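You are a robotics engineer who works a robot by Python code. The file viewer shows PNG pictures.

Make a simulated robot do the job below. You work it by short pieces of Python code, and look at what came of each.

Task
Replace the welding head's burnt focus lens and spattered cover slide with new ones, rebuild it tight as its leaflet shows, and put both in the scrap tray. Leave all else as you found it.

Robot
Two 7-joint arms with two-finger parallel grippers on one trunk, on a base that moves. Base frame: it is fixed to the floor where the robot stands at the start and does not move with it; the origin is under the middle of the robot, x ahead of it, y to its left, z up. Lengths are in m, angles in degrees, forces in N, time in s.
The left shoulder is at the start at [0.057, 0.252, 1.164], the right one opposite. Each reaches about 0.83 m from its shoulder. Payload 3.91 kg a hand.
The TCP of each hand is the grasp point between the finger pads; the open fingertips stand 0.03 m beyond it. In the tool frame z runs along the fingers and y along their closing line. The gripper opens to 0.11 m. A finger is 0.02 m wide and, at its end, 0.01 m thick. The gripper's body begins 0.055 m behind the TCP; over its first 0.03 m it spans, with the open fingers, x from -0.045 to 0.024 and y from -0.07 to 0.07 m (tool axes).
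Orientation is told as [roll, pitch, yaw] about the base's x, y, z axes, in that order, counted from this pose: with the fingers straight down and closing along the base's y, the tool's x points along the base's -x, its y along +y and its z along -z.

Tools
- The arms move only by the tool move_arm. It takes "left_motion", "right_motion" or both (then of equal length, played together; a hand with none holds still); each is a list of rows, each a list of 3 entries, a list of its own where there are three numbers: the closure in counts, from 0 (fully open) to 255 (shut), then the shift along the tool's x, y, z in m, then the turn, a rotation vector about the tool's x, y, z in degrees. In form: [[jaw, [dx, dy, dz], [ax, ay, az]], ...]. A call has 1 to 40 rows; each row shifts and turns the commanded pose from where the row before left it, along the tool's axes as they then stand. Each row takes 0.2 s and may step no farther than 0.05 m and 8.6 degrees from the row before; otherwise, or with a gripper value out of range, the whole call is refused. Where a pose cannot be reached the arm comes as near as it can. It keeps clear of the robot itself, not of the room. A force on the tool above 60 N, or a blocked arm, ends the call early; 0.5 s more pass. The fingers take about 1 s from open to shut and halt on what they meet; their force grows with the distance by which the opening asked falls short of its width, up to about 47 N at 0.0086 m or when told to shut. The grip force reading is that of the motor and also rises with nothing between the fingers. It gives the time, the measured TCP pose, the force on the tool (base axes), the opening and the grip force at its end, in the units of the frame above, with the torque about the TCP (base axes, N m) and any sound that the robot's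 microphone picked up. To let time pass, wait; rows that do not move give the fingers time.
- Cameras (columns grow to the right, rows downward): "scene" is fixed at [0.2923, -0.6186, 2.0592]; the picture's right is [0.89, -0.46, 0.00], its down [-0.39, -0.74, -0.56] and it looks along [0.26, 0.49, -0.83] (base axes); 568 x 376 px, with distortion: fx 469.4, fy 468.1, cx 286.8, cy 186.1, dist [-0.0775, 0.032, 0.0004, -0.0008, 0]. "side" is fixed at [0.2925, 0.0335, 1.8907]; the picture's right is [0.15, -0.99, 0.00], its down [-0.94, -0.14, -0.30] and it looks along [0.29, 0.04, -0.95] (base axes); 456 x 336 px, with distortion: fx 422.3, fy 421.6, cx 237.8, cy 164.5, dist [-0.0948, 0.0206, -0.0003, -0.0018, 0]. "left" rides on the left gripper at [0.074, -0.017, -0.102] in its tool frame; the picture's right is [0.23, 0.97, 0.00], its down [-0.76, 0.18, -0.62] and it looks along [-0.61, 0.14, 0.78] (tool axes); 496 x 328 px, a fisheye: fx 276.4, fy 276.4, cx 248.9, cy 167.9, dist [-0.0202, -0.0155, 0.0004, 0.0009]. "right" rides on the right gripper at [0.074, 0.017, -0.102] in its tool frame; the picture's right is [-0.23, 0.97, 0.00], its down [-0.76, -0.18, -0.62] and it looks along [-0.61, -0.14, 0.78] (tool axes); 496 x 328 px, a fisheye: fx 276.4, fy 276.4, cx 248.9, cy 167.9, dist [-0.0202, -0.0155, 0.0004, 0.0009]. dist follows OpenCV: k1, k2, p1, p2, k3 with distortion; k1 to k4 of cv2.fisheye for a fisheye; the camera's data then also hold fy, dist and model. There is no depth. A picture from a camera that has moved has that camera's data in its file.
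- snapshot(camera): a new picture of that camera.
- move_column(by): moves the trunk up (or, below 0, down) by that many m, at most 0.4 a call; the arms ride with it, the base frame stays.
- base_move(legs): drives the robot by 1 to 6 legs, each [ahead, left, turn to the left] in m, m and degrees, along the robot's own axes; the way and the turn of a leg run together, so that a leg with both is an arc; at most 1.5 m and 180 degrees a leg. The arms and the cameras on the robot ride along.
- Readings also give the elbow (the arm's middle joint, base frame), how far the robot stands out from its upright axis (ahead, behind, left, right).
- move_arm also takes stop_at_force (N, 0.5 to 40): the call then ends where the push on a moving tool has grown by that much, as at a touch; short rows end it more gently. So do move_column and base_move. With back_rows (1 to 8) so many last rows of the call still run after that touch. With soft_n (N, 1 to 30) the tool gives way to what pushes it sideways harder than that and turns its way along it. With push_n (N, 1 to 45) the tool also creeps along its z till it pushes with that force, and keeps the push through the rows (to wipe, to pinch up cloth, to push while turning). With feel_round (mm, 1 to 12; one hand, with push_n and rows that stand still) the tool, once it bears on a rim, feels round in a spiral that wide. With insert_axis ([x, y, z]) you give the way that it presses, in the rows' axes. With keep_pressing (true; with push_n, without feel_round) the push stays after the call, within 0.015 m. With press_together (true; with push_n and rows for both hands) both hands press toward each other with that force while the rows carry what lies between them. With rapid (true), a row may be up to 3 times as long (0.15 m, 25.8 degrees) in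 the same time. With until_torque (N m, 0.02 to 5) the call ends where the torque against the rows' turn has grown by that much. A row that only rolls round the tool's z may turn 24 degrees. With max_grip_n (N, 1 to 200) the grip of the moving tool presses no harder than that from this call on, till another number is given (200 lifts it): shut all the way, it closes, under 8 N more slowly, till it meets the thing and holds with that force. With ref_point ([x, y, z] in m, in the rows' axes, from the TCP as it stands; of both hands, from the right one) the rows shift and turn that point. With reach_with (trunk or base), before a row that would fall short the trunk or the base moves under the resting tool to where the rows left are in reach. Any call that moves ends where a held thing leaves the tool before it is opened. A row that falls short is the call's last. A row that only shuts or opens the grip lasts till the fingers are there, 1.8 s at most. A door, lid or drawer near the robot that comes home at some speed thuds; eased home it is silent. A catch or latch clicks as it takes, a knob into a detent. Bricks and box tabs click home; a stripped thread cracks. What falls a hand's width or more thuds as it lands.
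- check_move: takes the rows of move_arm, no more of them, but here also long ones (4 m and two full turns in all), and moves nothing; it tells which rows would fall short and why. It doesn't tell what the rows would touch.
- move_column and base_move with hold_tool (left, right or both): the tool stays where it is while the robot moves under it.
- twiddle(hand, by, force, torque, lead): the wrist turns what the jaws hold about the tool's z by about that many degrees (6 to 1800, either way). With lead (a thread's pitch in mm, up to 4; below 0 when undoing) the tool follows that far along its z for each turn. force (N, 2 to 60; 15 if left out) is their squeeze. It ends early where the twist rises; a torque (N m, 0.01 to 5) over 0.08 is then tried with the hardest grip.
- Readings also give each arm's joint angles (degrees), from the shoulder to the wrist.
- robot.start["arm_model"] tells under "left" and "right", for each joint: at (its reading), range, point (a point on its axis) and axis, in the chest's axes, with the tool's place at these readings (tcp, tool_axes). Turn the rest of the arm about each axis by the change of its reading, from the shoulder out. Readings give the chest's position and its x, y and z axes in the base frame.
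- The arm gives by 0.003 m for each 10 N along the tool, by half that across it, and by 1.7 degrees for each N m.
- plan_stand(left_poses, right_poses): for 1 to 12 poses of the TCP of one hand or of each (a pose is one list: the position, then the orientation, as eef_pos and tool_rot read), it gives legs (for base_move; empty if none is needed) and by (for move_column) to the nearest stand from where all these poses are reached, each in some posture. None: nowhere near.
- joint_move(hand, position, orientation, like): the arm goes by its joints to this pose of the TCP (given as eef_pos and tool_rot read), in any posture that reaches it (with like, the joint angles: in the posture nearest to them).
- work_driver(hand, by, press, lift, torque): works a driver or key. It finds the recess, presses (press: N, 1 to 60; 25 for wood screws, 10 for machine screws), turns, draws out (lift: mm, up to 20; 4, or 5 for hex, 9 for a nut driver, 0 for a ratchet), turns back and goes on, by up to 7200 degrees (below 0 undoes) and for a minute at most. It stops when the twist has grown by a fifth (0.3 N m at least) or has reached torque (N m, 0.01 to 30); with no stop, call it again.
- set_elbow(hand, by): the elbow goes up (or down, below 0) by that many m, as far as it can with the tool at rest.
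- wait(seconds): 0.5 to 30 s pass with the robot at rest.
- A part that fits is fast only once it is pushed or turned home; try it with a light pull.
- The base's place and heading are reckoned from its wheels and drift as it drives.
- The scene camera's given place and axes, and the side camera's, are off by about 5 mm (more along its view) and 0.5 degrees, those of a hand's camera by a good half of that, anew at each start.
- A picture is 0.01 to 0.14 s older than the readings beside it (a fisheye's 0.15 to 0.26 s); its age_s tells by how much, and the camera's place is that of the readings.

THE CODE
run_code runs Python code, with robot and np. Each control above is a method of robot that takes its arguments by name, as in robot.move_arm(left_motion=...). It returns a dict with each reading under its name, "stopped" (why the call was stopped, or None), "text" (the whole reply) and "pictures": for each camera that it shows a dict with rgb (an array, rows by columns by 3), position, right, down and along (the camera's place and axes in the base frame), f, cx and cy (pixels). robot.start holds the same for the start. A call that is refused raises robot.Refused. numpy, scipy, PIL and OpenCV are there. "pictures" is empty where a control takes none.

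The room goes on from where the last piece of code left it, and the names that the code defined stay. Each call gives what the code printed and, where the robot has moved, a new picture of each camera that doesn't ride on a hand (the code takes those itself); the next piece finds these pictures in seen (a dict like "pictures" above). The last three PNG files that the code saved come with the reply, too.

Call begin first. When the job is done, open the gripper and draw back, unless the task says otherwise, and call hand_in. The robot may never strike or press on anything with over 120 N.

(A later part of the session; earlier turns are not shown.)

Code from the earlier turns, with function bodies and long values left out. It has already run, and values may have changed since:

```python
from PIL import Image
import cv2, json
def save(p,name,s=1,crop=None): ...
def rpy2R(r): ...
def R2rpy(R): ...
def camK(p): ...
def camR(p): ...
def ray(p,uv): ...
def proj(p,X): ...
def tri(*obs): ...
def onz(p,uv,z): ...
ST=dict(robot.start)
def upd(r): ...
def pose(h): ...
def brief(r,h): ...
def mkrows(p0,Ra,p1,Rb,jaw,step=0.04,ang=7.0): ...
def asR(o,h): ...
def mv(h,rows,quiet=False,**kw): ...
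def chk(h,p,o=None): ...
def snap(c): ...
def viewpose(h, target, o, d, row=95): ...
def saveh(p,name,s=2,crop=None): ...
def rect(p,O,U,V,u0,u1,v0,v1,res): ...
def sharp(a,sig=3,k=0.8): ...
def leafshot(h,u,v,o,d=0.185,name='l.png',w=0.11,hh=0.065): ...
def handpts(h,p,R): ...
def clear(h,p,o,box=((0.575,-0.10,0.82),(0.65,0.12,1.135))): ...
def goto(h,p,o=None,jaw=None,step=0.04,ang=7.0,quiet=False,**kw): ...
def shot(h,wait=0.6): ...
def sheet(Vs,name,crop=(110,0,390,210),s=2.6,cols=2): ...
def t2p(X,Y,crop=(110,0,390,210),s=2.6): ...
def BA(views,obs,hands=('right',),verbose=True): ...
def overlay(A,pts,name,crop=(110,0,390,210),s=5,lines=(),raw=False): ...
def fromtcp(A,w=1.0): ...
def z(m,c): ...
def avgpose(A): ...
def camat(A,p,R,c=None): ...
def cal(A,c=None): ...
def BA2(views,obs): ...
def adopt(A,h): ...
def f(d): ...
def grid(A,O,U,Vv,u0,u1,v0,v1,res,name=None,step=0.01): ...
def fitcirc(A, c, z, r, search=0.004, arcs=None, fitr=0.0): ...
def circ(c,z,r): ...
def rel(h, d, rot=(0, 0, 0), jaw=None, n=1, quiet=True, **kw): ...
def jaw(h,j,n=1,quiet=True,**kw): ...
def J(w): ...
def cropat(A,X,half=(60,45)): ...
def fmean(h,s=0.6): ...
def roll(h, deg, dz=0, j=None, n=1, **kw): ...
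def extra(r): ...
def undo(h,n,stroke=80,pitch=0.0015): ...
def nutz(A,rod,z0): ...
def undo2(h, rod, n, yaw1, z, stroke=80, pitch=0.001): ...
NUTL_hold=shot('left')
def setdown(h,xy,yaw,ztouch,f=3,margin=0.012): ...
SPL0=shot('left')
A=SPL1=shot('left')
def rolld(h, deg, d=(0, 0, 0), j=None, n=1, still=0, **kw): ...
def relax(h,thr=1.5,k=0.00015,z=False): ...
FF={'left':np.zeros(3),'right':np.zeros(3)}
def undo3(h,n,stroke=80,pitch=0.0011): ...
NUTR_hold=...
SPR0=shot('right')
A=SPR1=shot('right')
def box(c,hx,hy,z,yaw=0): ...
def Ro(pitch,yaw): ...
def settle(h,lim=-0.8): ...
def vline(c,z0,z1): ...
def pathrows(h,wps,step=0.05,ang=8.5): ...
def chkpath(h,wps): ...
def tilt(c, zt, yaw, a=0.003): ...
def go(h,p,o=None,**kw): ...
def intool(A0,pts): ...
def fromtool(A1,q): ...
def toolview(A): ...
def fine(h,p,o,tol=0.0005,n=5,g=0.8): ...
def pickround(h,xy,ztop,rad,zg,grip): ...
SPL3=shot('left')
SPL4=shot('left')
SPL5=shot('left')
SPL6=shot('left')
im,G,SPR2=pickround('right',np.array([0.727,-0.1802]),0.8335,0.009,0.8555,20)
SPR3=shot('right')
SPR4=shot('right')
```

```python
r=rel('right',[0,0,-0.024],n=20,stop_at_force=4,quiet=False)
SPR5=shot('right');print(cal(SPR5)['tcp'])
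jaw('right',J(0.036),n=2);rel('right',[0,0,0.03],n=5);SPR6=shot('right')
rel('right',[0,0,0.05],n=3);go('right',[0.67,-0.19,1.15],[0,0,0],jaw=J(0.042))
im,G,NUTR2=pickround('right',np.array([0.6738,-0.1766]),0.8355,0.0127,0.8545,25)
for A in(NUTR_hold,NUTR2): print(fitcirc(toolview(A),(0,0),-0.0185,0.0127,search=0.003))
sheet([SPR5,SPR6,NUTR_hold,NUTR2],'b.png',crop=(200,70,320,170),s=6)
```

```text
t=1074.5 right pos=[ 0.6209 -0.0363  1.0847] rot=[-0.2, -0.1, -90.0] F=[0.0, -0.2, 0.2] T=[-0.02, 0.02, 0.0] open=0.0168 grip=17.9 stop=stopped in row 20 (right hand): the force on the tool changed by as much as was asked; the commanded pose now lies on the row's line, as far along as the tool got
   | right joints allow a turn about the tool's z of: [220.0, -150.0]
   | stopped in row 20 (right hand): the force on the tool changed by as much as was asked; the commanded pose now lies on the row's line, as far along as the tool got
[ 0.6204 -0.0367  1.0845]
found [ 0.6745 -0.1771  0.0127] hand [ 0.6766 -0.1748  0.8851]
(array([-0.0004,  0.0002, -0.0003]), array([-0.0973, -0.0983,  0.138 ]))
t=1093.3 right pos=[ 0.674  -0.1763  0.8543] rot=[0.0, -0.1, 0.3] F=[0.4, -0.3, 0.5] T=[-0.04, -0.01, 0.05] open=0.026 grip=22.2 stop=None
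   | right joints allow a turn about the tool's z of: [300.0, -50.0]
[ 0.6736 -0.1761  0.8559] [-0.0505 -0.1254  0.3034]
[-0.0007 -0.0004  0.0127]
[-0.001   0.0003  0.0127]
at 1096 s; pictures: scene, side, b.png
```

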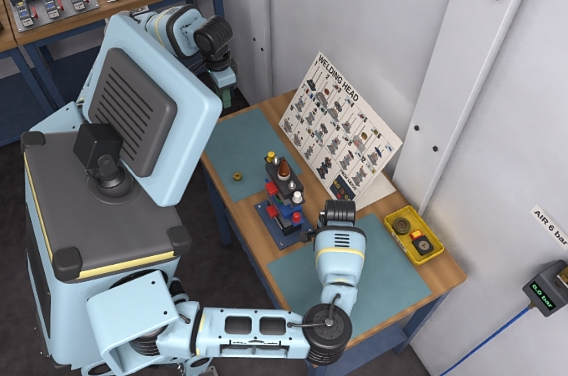

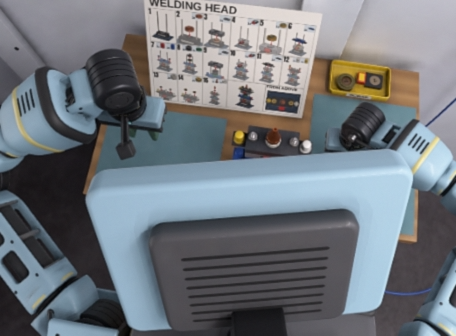

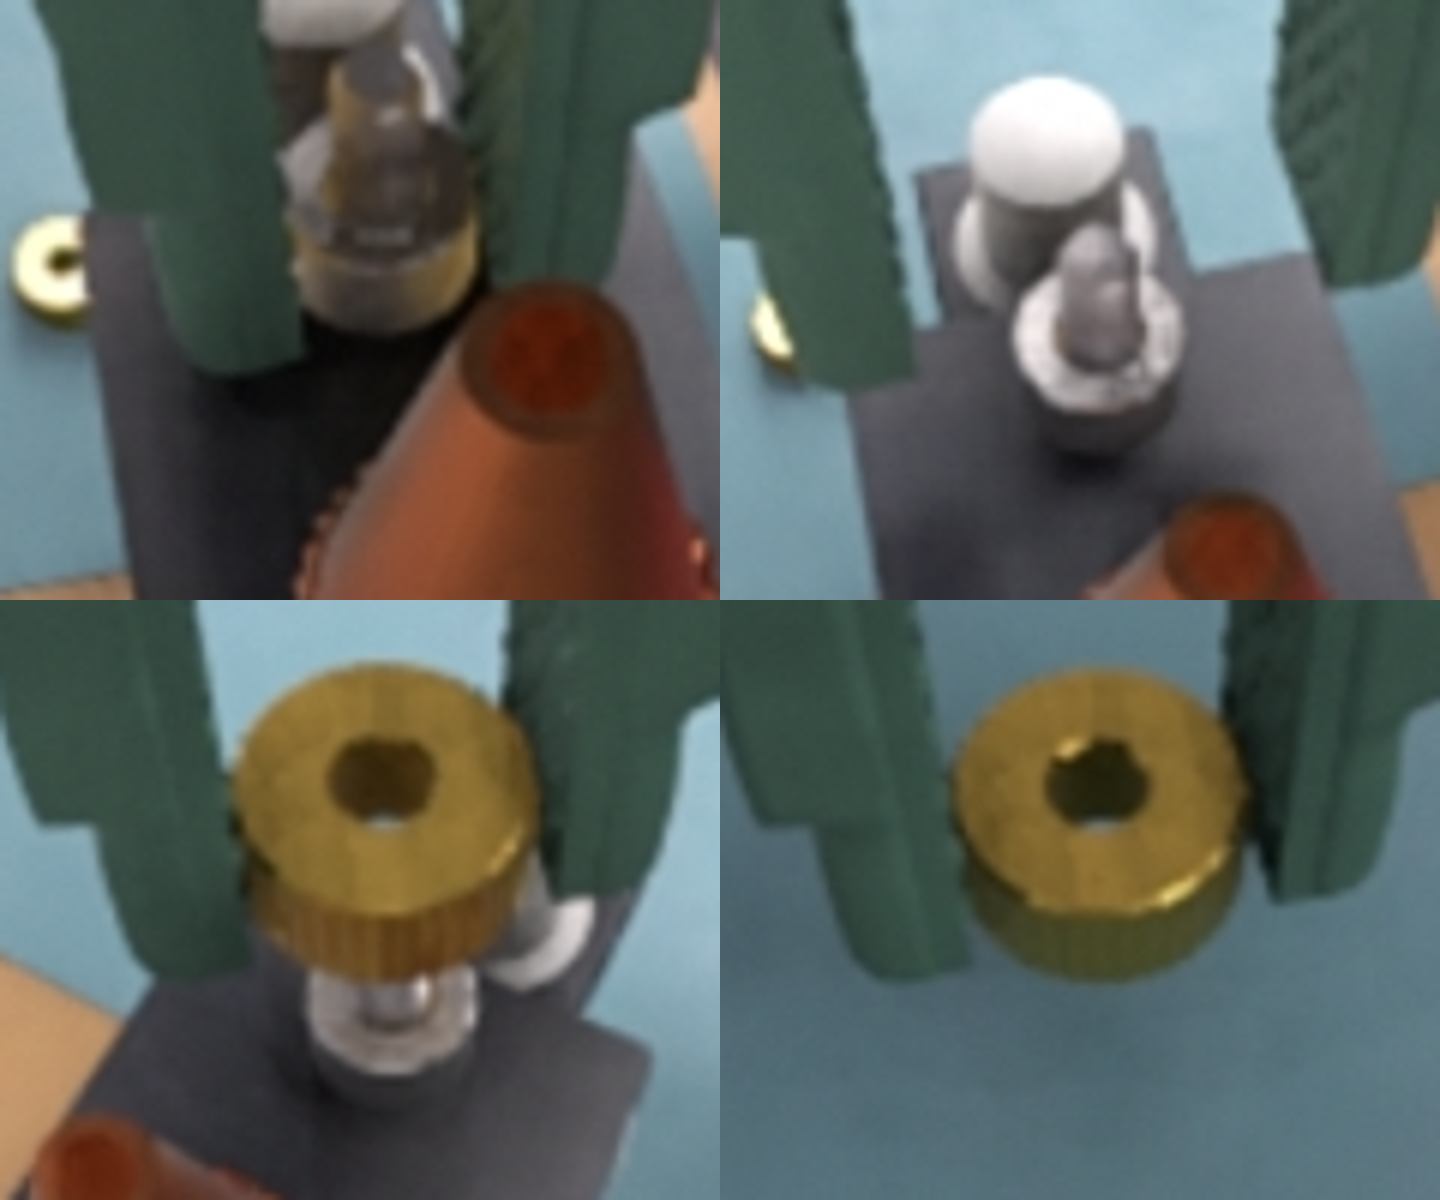

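```python
RODR=np.array([0.6202,-0.0368]);RODL=np.array([0.6200,0.0496])
go('right',[0.67,-0.19,1.15],[0,0,-10]);go('right',[*RODR,1.16],[0,0,-50])
go('right',[*RODR,1.121],[0,0,-50],step=0.01);print(fine('right',[*RODR,1.1175],[0,0,-50]))
A=shot('right');print(cal(A)['tcp'],cal(NUTR_hold)['tcp'])
r=rel('right',[0,0,-0.021],n=21,stop_at_force=3,quiet=False)
A2_=shot('right');print(cal(A2_)['tcp'],fmean('right'))
sheet([NUTR_hold,A,A2_],'b.png',crop=(215,70,295,160),s=6,cols=3)
```

```text
(array([-0.0007, -0.0006,  0.0007]), array([ 0.0828, -0.0079, -0.0076]))
[ 0.6209 -0.0363  1.1168] [ 0.6218 -0.0385  1.1212]
t=1108.8 right pos=[ 0.6201 -0.0362  1.1124] rot=[-0.1, -0.1, -50.1] F=[-0.3, -0.7, -0.9] T=[-0.02, 0.03, 0.0] open=0.026 grip=22.2 stop=stopped in row 7 (right hand): the force on the tool changed by as much as was asked; the commanded pose now lies on the row's line, as far along as the tool got
   | right joints allow a turn about the tool's z of: [260.0, -110.0]
   | stopped in row 7 (right hand): the force on the tool changed by as much as was asked; the commanded pose now lies on the row's line, as far along as the tool got
[ 0.6199 -0.0358  1.1131] (array([-0.7, -2.1,  0.7]), array([-0.06,  0.03, -0.02]))
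at 1110 s; pictures: scene, side, b.png
```

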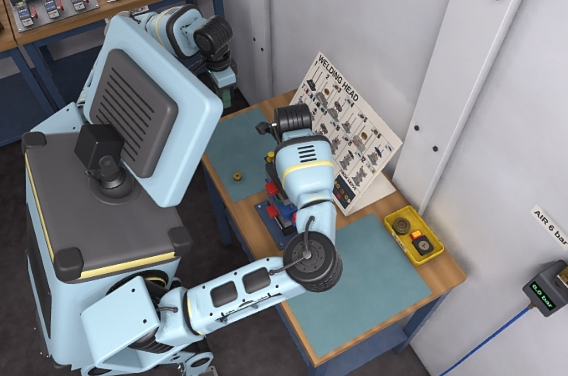

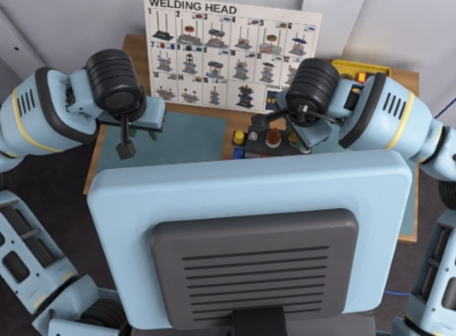

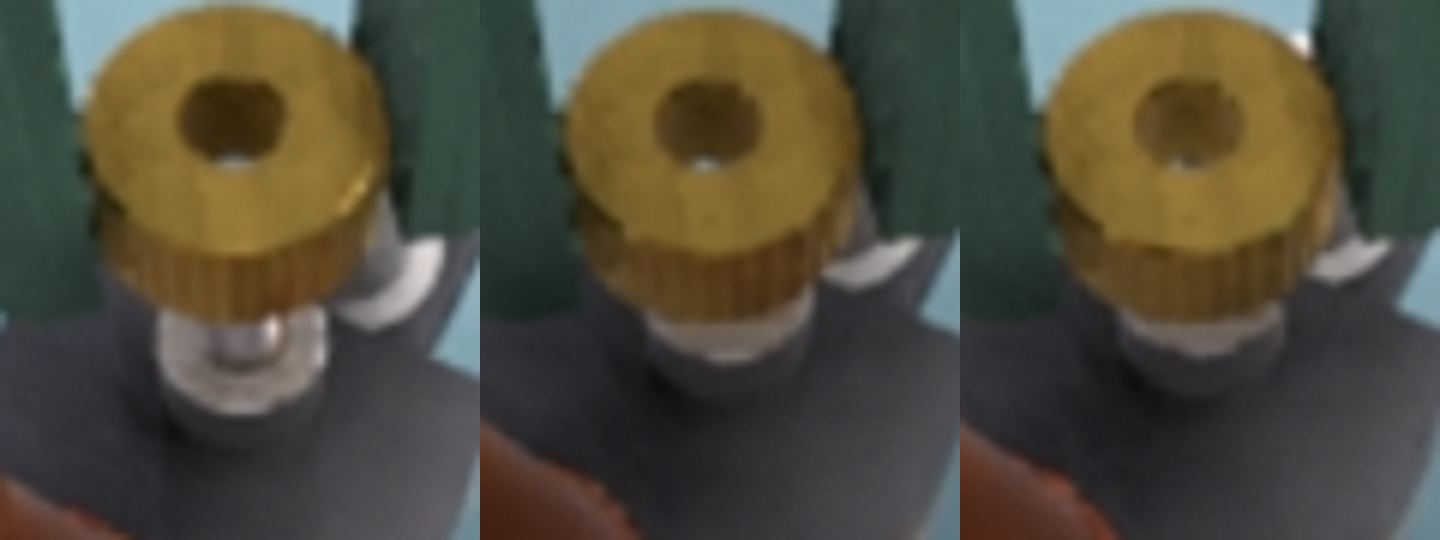

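```python
rel('right',[0,-0.0011,0.0004]);A=shot('right');print(cal(A)['tcp'],fmean('right'))
r=rel('right',[0,0,-0.016],n=16,stop_at_force=4,quiet=False)
A2_=shot('right');print(cal(A2_)['tcp'],fmean('right'))
sheet([A,A2_],'b.png',crop=(215,70,295,160),s=6,cols=2)
```

```text
[ 0.6198 -0.0358  1.1132] (array([-1.1, -0.6,  0.1]), array([-0.03,  0.03,  0.01]))
t=1114.6 right pos=[ 0.6204 -0.0376  1.1018] rot=[-0.2, -0.1, -50.1] F=[-1.3, -2.3, 1.0] T=[-0.09, 0.05, 0.02] open=0.026 grip=22.1 stop=stopped in row 13 (right hand): the force on the tool changed by as much as was asked; the commanded pose now lies on the row's line, as far along as the tool got
   | right joints allow a turn about the tool's z of: [260.0, -110.0]
   | stopped in row 13 (right hand): the force on the tool changed by as much as was asked; the commanded pose now lies on the row's line, as far along as the tool got
[ 0.6198 -0.0378  1.102 ] (array([-1.4, -1.8,  0.1]), array([-0.07,  0.06, -0.01]))
at 1116 s; pictures: scene, side, b.png
```

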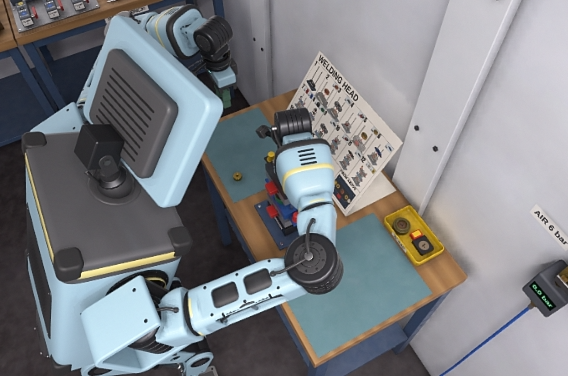

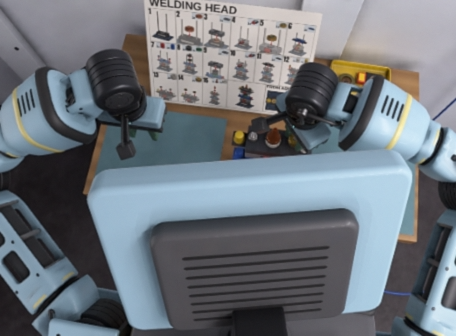

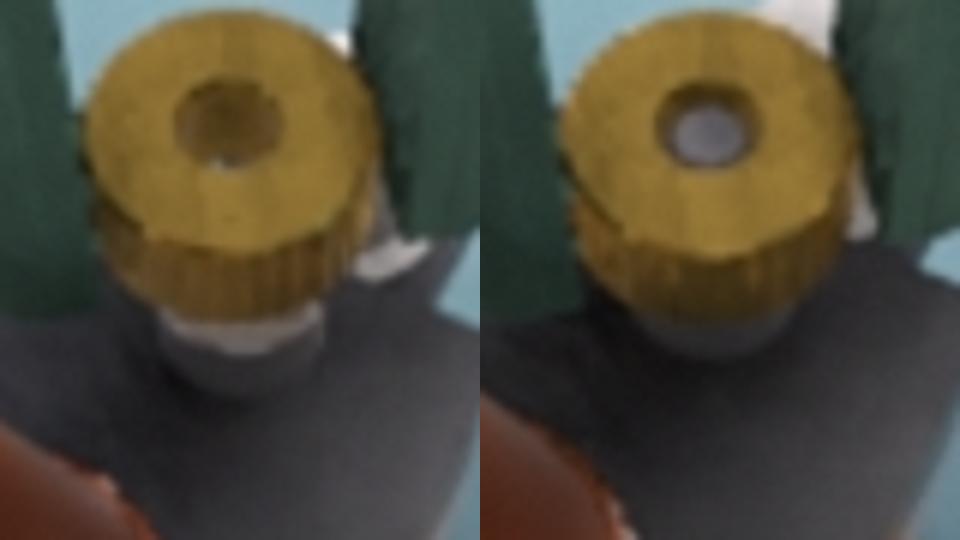

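```python
print(relax('right'))
roll('right',0,dz=-0.0008)
r=rolld('right',-80,-FF['right']*0.7+[0,0,-0.0003],n=8,until_torque=0.15);print(ST['right_eef_pos'],ST['right_tool_rot'],relax('right'),extra(r))
roll('right',0,dz=0.0025);print('pull',fmean('right'),ST['right_eef_pos']);roll('right',0,dz=-0.002);print(fmean('right'))
```

```text
(array([-1.7, -2.6,  0.9]), array([-0.08,  0.07,  0.  ]), array([-0.0003, -0.0004,  0.    ]))
[0.6208, -0.0378, 1.1014] [-0.1, 0.3, -130.3] (array([ 3.8, -1.2,  0.7]), array([-0.03, -0.01,  0.04]), array([ 0.0006, -0.0002,  0.    ])) []
pull (array([-0.9,  0.5, -5.8]), array([ 0.01, -0.01, -0.04])) [0.6209, -0.0378, 1.1014]
(array([ 0.1, -0.7, -0.6]), array([-0.04,  0.01, -0.02]))
at 1122 s; pictures: scene, side
```

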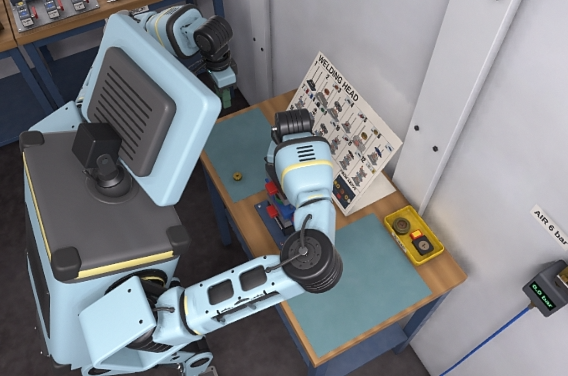

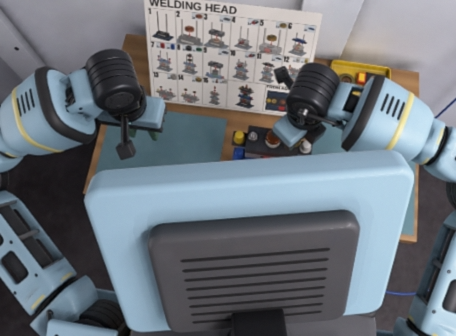

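```python
FC={'right':np.array([-0.0006,0,0]),'left':np.zeros(3)}
TURN={'right':80.,'left':0.}
def runin(h,n,yaw0,stroke=80,pitch=0.0011,ut=0.13):
    for i in range(n):
        jaw(h,J(0.034));back=yaw0-ST[h+'_tool_rot'][2];rolld(h,back,-FC[h]*back/stroke,n=5)
        r2=jaw(h,255,max_grip_n=25);Fa,Ta,da=relax(h);y0=ST[h+'_tool_rot'][2]
        r3=rolld(h,-stroke,FC[h]+[0,0,-pitch*stroke/360],n=10,until_torque=ut);F0,T0,db=relax(h,z=True);y1=ST[h+'_tool_rot'][2]
        TURN[h]+=y0-y1
        if not r3['stopped']: FC[h][:2]+=0.4*(db-da)[:2]
        print(i,round(TURN[h]),ST[h+'_eef_pos'],y1,'Fa',Fa,'F0',F0,'Tz',T0[2],ST[h+'_opening'],extra(r2)+extra(r3))
        if r3['stopped'] or T0[2]>0.11: return True
        if np.linalg.norm(F0)>13: print('CHECK');return False
    return False
runin('right',20,-50)
A=shot('right');overlay(A,[[*RODR,1.080]],'b.png',crop=cropat(A,[*RODR,1.08],(90,65)),s=5,lines=[circ(RODR,1.077,0.0127)]);print(cal(A)['tcp'],nutz(A,RODR,1.078))
```

```text
0 160 [0.6204, -0.0382, 1.1019] -130.2 Fa [-0.1  0.5 -0.4] F0 [-0.5 -0.7  0.5] Tz -0.01 0.0258 []
1 240 [0.6199, -0.0371, 1.1028] -129.9 Fa [0.4 0.9 0.4] F0 [3.6 2.1 0.8] Tz 0.05 0.0264 []
2 320 [0.6199, -0.0386, 1.1024] -129.9 Fa [ 0.4  0.2 -0.4] F0 [-2.9  1.3 -0.4] Tz 0.01 0.0256 []
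3 400 [0.6199, -0.0386, 1.102] -130.1 Fa [ 0.1 -0.4 -0.6] F0 [1.3 2.4 0.1] Tz 0.0 0.0262 []
4 480 [0.6215, -0.0376, 1.1019] -130.0 Fa [ 0.1 -0.7 -0.4] F0 [ 2.1 -1.1  0.7] Tz -0.01 0.0259 []
5 560 [0.6202, -0.0365, 1.1021] -129.7 Fa [-0.8 -2.  -0.6] F0 [-1.1  0.2 -2.7] Tz -0.03 0.0255 []
6 640 [0.62, -0.0386, 1.1019] -129.6 Fa [-0.4  0.4  1. ] F0 [0.  0.4 0.4] Tz 0.0 0.0252 []
7 720 [0.6203, -0.0381, 1.1009] -130.3 Fa [-0.4  0.3 -0.3] F0 [-3.7 -1.2  0.3] Tz -0.01 0.0262 []
8 801 [0.6192, -0.0378, 1.1019] -129.9 Fa [-2.   0.9 -0.4] F0 [-0.2  0.2  0.4] Tz -0.04 0.0259 []
9 881 [0.6203, -0.0386, 1.1008] -129.7 Fa [ 0.7  0.2 -0.5] F0 [ 1.   1.1 -0.3] Tz 0.01 0.0259 []
10 961 [0.6193, -0.0381, 1.1007] -130.3 Fa [ 0.5  0.2 -0.4] F0 [-5.6 -0.8  0.1] Tz 0.02 0.0261 []
11 1042 [0.6192, -0.0389, 1.1015] -130.1 Fa [-1.  -0.4  1.2] F0 [-1.6 -2.9  0.6] Tz 0.04 0.026 []
12 1122 [0.6196, -0.0399, 1.1014] -130.2 Fa [ 0.1 -0.2 -1.2] F0 [-1.  -0.6 -2.3] Tz -0.05 0.0255 []
13 1202 [0.6207, -0.0389, 1.101] -129.9 Fa [1.9 2.1 0.1] F0 [-0.2  0.8 -0.2] Tz -0.02 0.0257 []
14 1283 [0.6184, -0.0384, 1.1008] -130.3 Fa [ 1.6  1.6 -0.4] F0 [-0.7  0.2  2. ] Tz -0.02 0.0261 []
15 1363 [0.6203, -0.0386, 1.1006] -129.9 Fa [-0.1 -0.8 -0.4] F0 [-0.4  0.   0.6] Tz 0.0 0.0262 []
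16 1443 [0.6198, -0.0392, 1.1013] -129.8 Fa [ 0.8  1.4 -0.2] F0 [-0.6  0.7 -0.4] Tz 0.01 0.0263 []
17 1523 [0.6208, -0.0368, 1.1015] -130.0 Fa [-1.  -0.2 -0.1] F0 [ 1.4  2.  -0.6] Tz 0.04 0.0255 []
18 1603 [0.6203, -0.0377, 1.1006] -130.0 Fa [-0.2 -0.7  0.2] F0 [-0.1  0.1  0. ] Tz -0.01 0.026 []
19 1683 [0.6204, -0.0376, 1.1021] -129.9 Fa [-2.6  0.8 -0.2] F0 [ 2.9 -0.7 -0.6] Tz 0.08 0.0257 []
[ 0.6197 -0.0379  1.1022] (np.float64(1.077932802917328), array([ 0.0003, -0.0003]))
at 1262 s; pictures: scene, side, b.png
```

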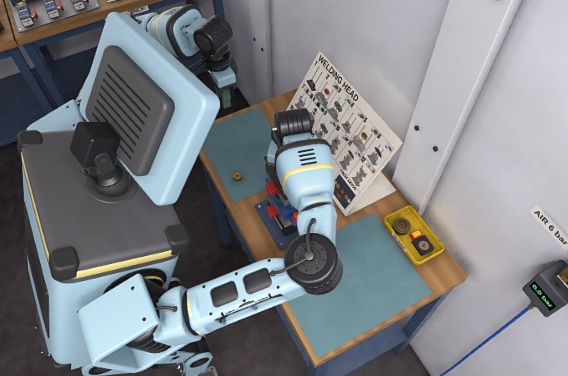

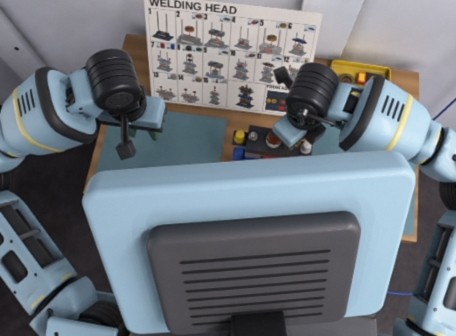

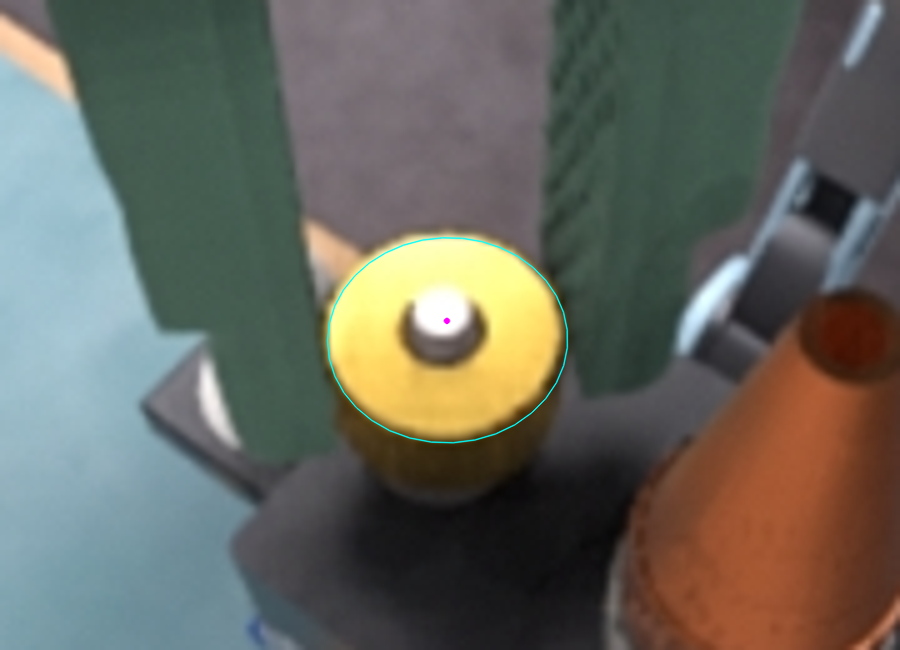

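```python
jaw('right',J(0.034));go('right',[0.6203,-0.0378,1.0965],[0,0,-50],ang=8.5);print(fine('right',[0.6203,-0.0378,1.0965],[0,0,-50],n=2))
jaw('right',255,max_grip_n=200);print(relax('right'))
def tighten(h,target,ymin,step=6):
    while ST[h+'_tool_rot'][2]-step>=ymin:
        r=rolld(h,-step,FC[h]*step/80,n=2);F,T,d=relax(h,thr=2.5,z=True);T2=fmean(h,0.8)[1];tz=(T[2]+T2[2])/2
        print(ST[h+'_tool_rot'][2],F,round(tz,3),ST[h+'_opening'],extra(r))
        if tz>=target: return True
        step=6 if tz<0.08 else (4 if tz<target-0.09 else 2)
    return False
tighten('right',0.13,-132)
```

```text
(array([-0.0003,  0.0011,  0.0002]), array([ 0.0944,  0.4093, -0.2941]))
(array([ 2. ,  0.7, -0.7]), array([ 0.02, -0.01,  0.02]), array([0.0003, 0.0001, 0.    ]))
-55.4 [ 0.3 -0.2 -0.1] 0.045 0.0259 []
-61.1 [-0.2 -0.2  0.5] 0.36 0.0259 []
at 1274 s; pictures: scene, side
```

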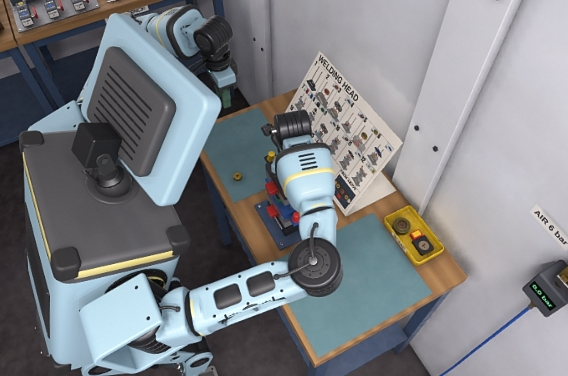

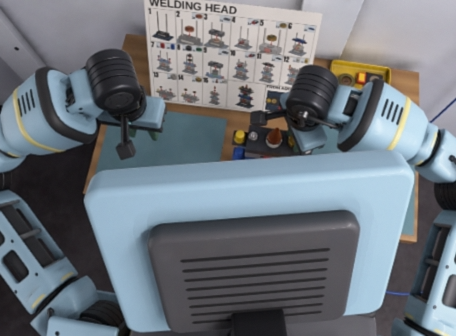

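```python
def tq(h,s=1.5):
    F,T=fmean(h,s);return F,T
print(tq('right'),tq('right'),ST['right_tool_rot'])
for i in range(4):
    r=roll('right',-1.0);F,T=tq('right');T2=tq('right',0.6)[1];print(ST['right_tool_rot'],F,T,T2,extra(r))
    if (T[2]+T2[2])/2>0.41:break
A=shot('right');overlay(A,[[*RODR,1.080]],'b.png',crop=cropat(A,[*RODR,1.08],(90,65)),s=5,lines=[circ(RODR,1.077,0.0127)]);print(cal(A)['tcp'],nutz(A,RODR,1.078))
```

```text
(array([-0.1, -0.1,  0.2]), array([-0.01, -0.03,  0.35])) (array([-0.9,  0.2, -0.1]), array([-0.01, -0.02,  0.37])) [0.2, -0.3, -61.1]
[0.3, -0.4, -62.1] [-0.8  0.1  0.4] [ 0.02 -0.04  0.39] [-0.01 -0.02  0.35] []
[0.3, -0.5, -63.1] [ 0.3 -0.2 -0.5] [-0.01 -0.04  0.35] [-0.03 -0.03  0.31] []
[0.3, -0.4, -64.0] [-0.3  1.   1.1] [-0.01 -0.02  0.32] [ 0.02 -0.02  0.33] []
[0.0, -0.3, -65.0] [-0.1  0.  -0.4] [0.01 0.05 0.25] [0.   0.05 0.26] []
[ 0.6207 -0.039   1.0959] (np.float64(1.0766795574227734), array([0., 0.]))
at 1288 s; pictures: scene, side, b.png
```

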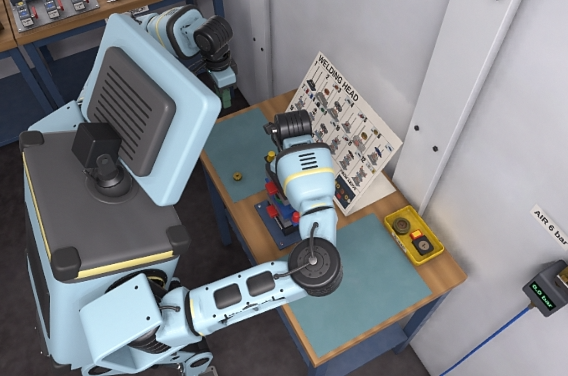

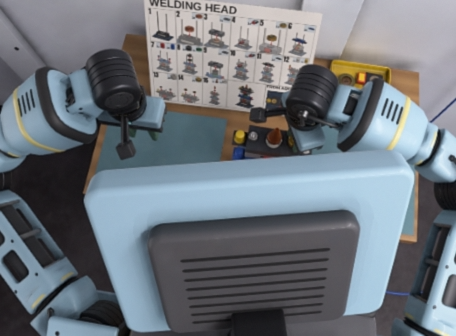

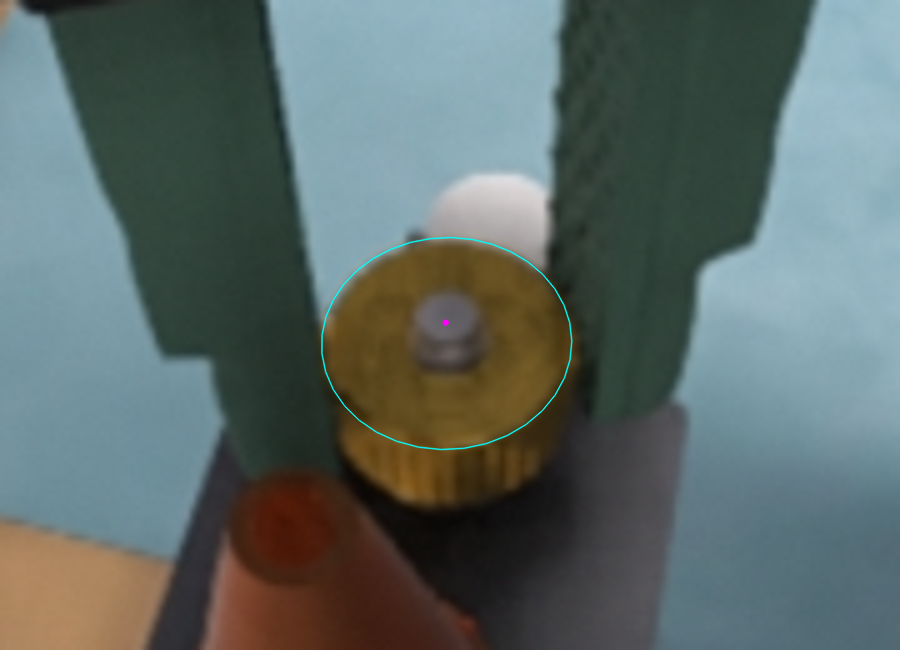

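```python
def unwrap(A,rod,z0=1.066,z1=1.0755,r=0.0133,span=45):
    # the nut's side, unwrapped by angle in the hand's frame (0 = toward the camera's side)
    B=cal(A);q=intool(A,np.r_[rod,1.077]);Bt=toolview(A)
    th=np.radians(np.arange(-span,span,0.25));zs=np.linspace(z1,z0,30)-B['tcp'][2]
    X=np.array([[[-r*np.cos(t),r*np.sin(t),z] for t in th] for z in zs])
    uv=proj(cal(Bt),X.reshape(-1,3)).reshape(len(zs),len(th),2).astype(np.float32)
    return cv2.remap(A['rgb'],uv[...,0],uv[...,1],cv2.INTER_CUBIC)
KS=[A]
for i in range(6):
    r=roll('right',-2.0);F,T=tq('right',1.0);KS.append(shot('right'));print(ST['right_tool_rot'],F,T,ST['right_opening'],ST['right_grip_force'],extra(r))
    if T[2]>0.43:break
im=np.vstack([unwrap(k,RODR) for k in KS]);Image.fromarray(sharp(cv2.resize(im,None,fx=3.5,fy=3.5,interpolation=cv2.INTER_CUBIC),12,2.0)).save('a.png')
sheet(KS[:6],'b.png',crop=(215,70,295,160),s=6,cols=3)
```

```text
[-0.1, -0.2, -67.2] [-3.3  0.  -0.7] [0.   0.04 0.25] 0.0258 47.2 []
[0.0, -0.2, -69.4] [-0.1 -1.5  0.7] [0.  0.  0.2] 0.0258 47.5 []
[0.1, -0.1, -71.7] [0.2 0.  0.2] [-0.07  0.1   0.15] 0.0256 47.0 []
[0.3, -0.3, -73.5] [0.7 0.  0.5] [-0.05  0.09  0.1 ] 0.0255 47.2 []
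[0.1, -0.3, -75.8] [-2.6  1.   0.4] [ 0.02  0.05 -0.01] 0.0256 47.0 []
[0.1, -0.3, -77.8] [-2.6 -2.6  0.7] [-0.03  0.04  0.06] 0.0255 46.6 []
at 1300 s; pictures: scene, side, a.png, b.png
```

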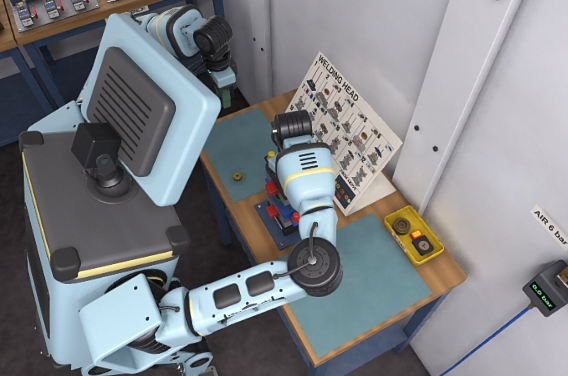

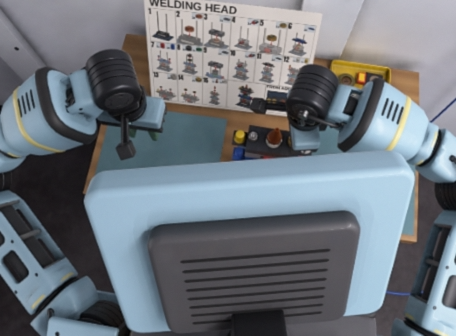

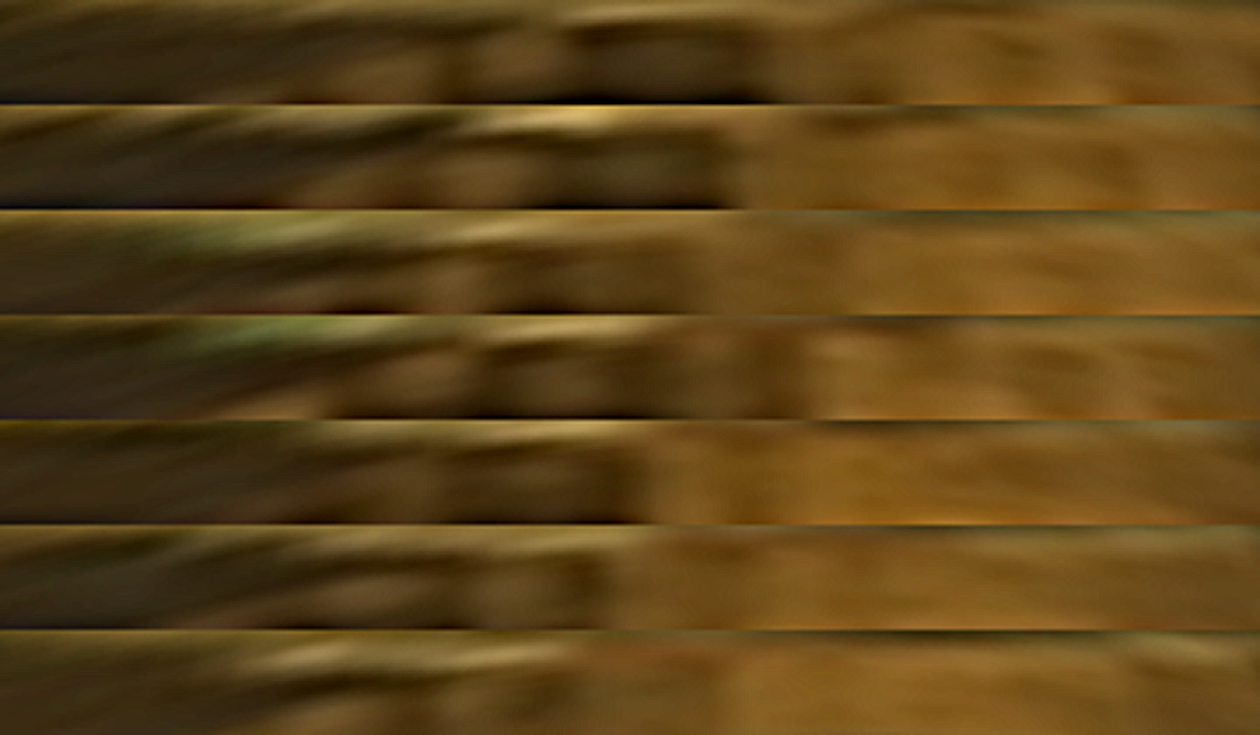

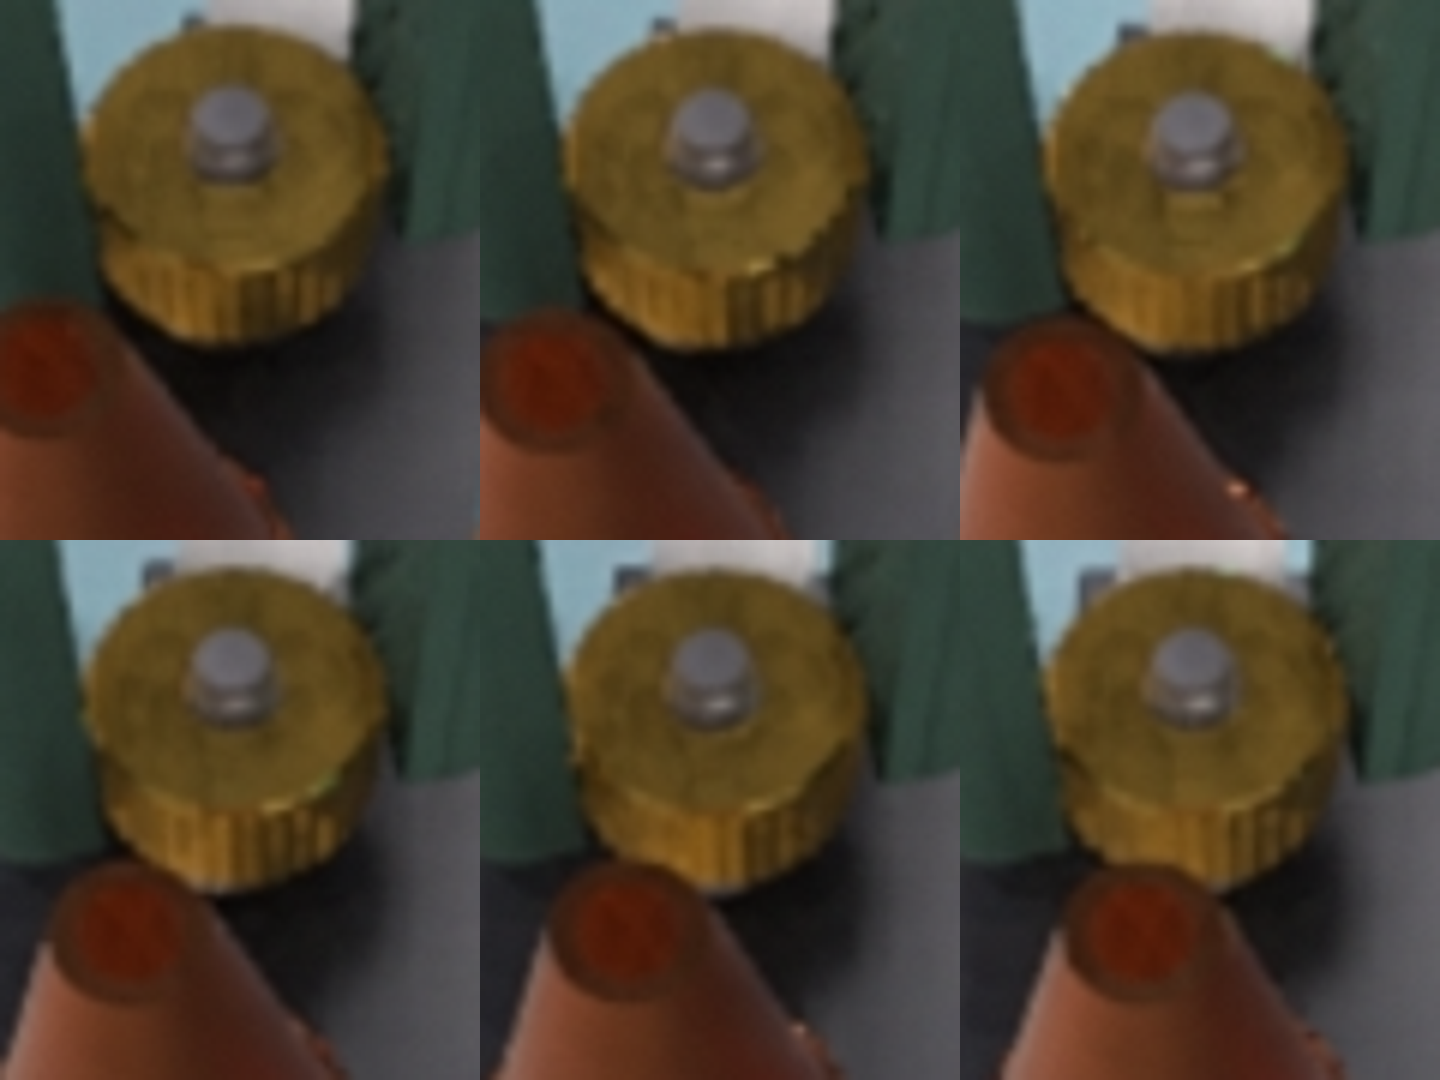

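```python
SOUNDS=[]
def upd(r):
    for k,v in r.items():
        if k not in('pictures','text'): ST[k]=v
    for l in r['text'].split('\n'):
        if any(w in l.lower() for w in('sound','heard','crack','click','thud','microphone')): SOUNDS.append((r.get('time'),l));print('SOUND',l)
    return r
print([k for k in ST if k not in robot.start])
for i in range(16):
    r=roll('right',-1.0);F,T=tq('right',1.0);print(ST['right_tool_rot'],F,T,ST['right_opening'],extra(r))
    if T[2]>0.39:break
```

```text
["left joints allow a turn about the tool's z of", 'left hand out of reach, approached as far as the arm can', "right joints allow a turn about the tool's z of", 'left_mean force', 'right_mean force', 'stopped in row 12 (left hand)', 'stopped in row 17 (left hand)', 'stopped in row 6 (left hand)', 'stopped in row 10 (right hand)', 'stopped in row 6 (right hand)', 'stopped in row 10 (left hand)', 'stopped in row 15 (right hand)', 'right hand out of reach, approached as far as the arm can', 'stopped in row 8 (right hand)', 'stopped in row 12 (right hand)', 'stopped in row 9 (right hand)', 'stopped in row 14 (left hand)', 'stopped in row 20 (left hand)', 'stopped in row 20 (right hand)', 'stopped in row 7 (right hand)', 'stopped in row 13 (right hand)']
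[0.0, -0.3, -78.6] [-2.2 -2.6 -0.4] [-0.01  0.04  0.16] 0.0255 []
[0.0, 0.0, -79.3] [-3.5 -1.1  0.4] [-0.07  0.12  0.16] 0.025 []
[0.0, -0.4, -80.4] [-3.5 -1.7  0.2] [-0.04  0.12  0.21] 0.025 []
[0.0, -0.4, -81.2] [-3.9 -1.4  0.7] [-0.05  0.05  0.31] 0.025 []
[0.1, -0.1, -82.0] [-3.3 -1.1  1.3] [-0.03  0.15  0.41] 0.025 []
at 1307 s; pictures: scene, side
```

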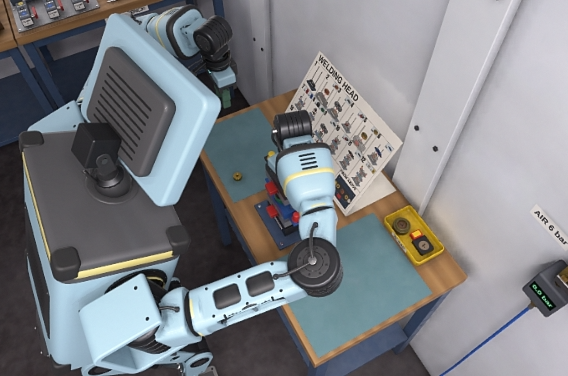

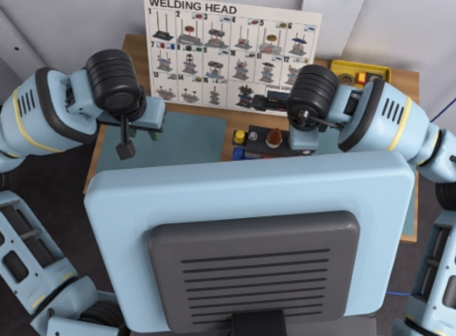

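```python
roll('right',1.5);print(tq('right',0.6));jaw('right',J(0.036),n=2)
rel('right',[0,0,0.07],n=6);go('right',[0.60,-0.17,1.17],[0,0,-50]);go('right',[0.57,-0.28,1.12],[0,0,0])
go('left',[0.56,0.22,1.05],[0,0,0],jaw=J(0.042))
im,G,NUTL2=pickround('left',np.array([0.5602,0.2106]),0.8355,0.0127,0.8545,25)
for A in(NUTL_hold,NUTL2): print(fitcirc(toolview(A),(0,0),-0.019,0.0127,search=0.003))
go('left',[0.565,0.21,1.15],[0,0,10]);go('left',[*RODL,1.16],[0,0,115])
go('left',[*RODL,1.121],[0,0,118],step=0.01)
A=shot('left');print(cal(A)['tcp'],cal(NUTL_hold)['tcp'])
sheet([NUTL_hold,A],'b.png',crop=(200,70,320,170),s=6)
```

```text
(array([-4.4, -1. , -0.2]), array([ 0.03,  0.  , -0.02]))
found [0.56   0.2106 0.0127] hand [0.5604 0.2106 0.8839]
(array([-0.0003,  0.    , -0.0009]), array([-0.0014,  0.0153,  0.1233]))
t=1328.6 left pos=[0.5612 0.2108 0.8548] rot=[0.0, 0.0, 0.0] F=[0.2, -0.7, 0.4] T=[0.0, -0.03, 0.01] open=0.0258 grip=23.1 stop=None
   | left joints allow a turn about the tool's z of: [240.0, -100.0]
[0.5608 0.2103 0.8551] [ 0.026   0.0072 -0.0853]
[-0.0008 -0.0003  0.0127]
[-0.0006 -0.0004  0.0127]
[0.6197 0.0491 1.1233] [0.6207 0.0501 1.121 ]
at 1339 s; pictures: scene, side, b.png
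```

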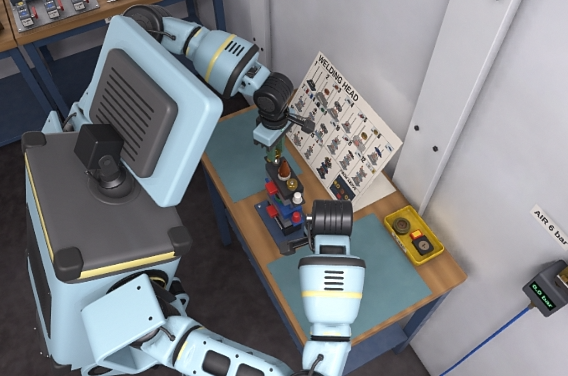

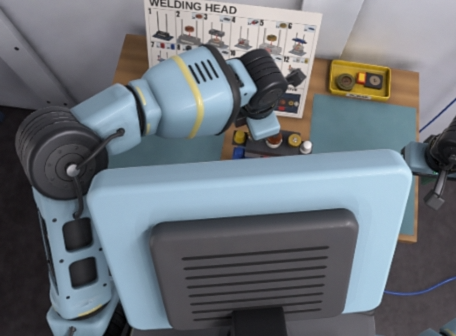

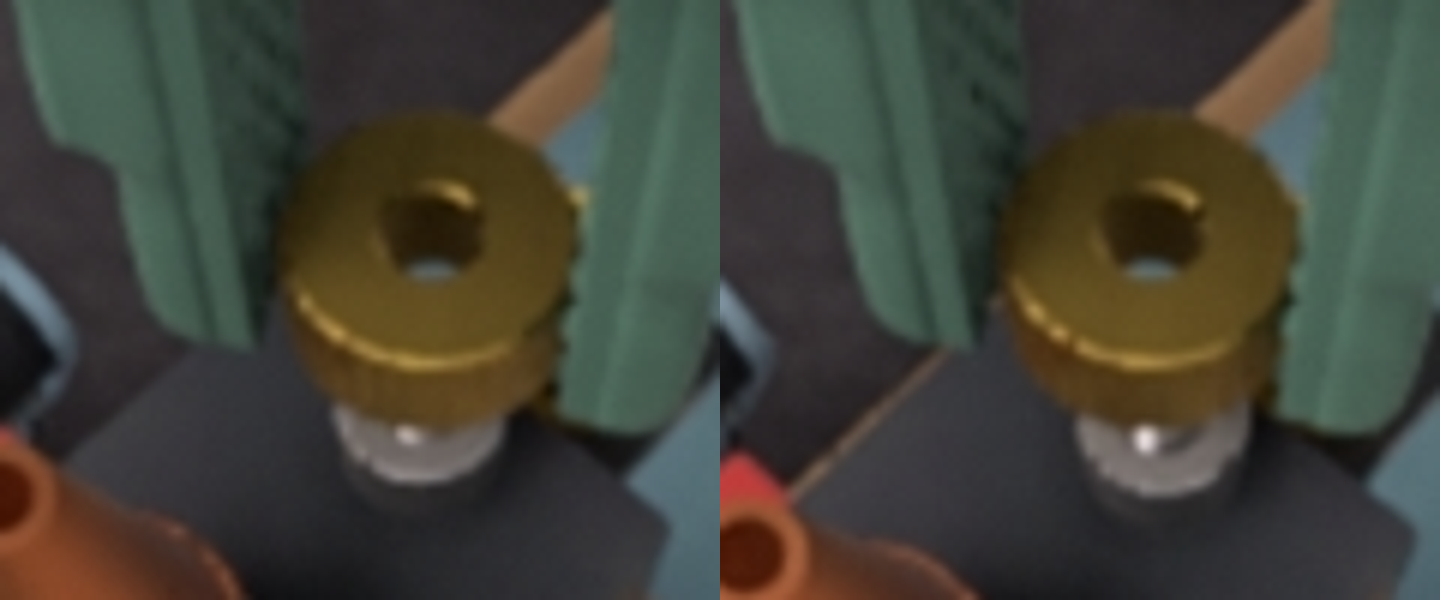

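```python
print(fine('left',[0.6200,0.0503,1.1175],[0,0,118]))
for k in range(4):
    A=shot('left');z=cal(A)['tcp'][2]
    r=rel('left',[0,0,1.098-z],n=max(2,int((z-1.098)/0.001)),stop_at_force=4);F,T=fmean('left',1.0);A=shot('left');print(cal(A)['tcp'],F,T)
    if cal(A)['tcp'][2]<1.1035:break
    if np.hypot(*F[:2])<1:break
    rel('left',np.r_[F[:2]/np.hypot(*F[:2])*0.0009,0.0004])
overlay(A,[],'b.png',crop=(200,70,320,170),s=6)
```

```text
(array([-0.    ,  0.    , -0.0005]), array([ 0.0258,  0.109 , -0.0672]))
t=1347.8 left pos=[0.6193 0.051  1.1019] rot=[-0.1, 0.1, 118.1] F=[0.1, 1.5, 1.0] T=[0.01, 0.03, 0.0] open=0.0261 grip=22.7 stop=stopped in row 17 (left hand): the force on the tool changed by as much as was asked; the commanded pose now lies on the row's line, as far along as the tool got
   | left joints allow a turn about the tool's z of: [360.0, -10.0]
   | stopped in row 17 (left hand): the force on the tool changed by as much as was asked; the commanded pose now lies on the row's line, as far along as the tool got
[0.6191 0.0512 1.1025] [-3.7 -0.5 -0.4] [-0.04  0.02  0.  ]
at 1349 s; pictures: scene, side, b.png
```

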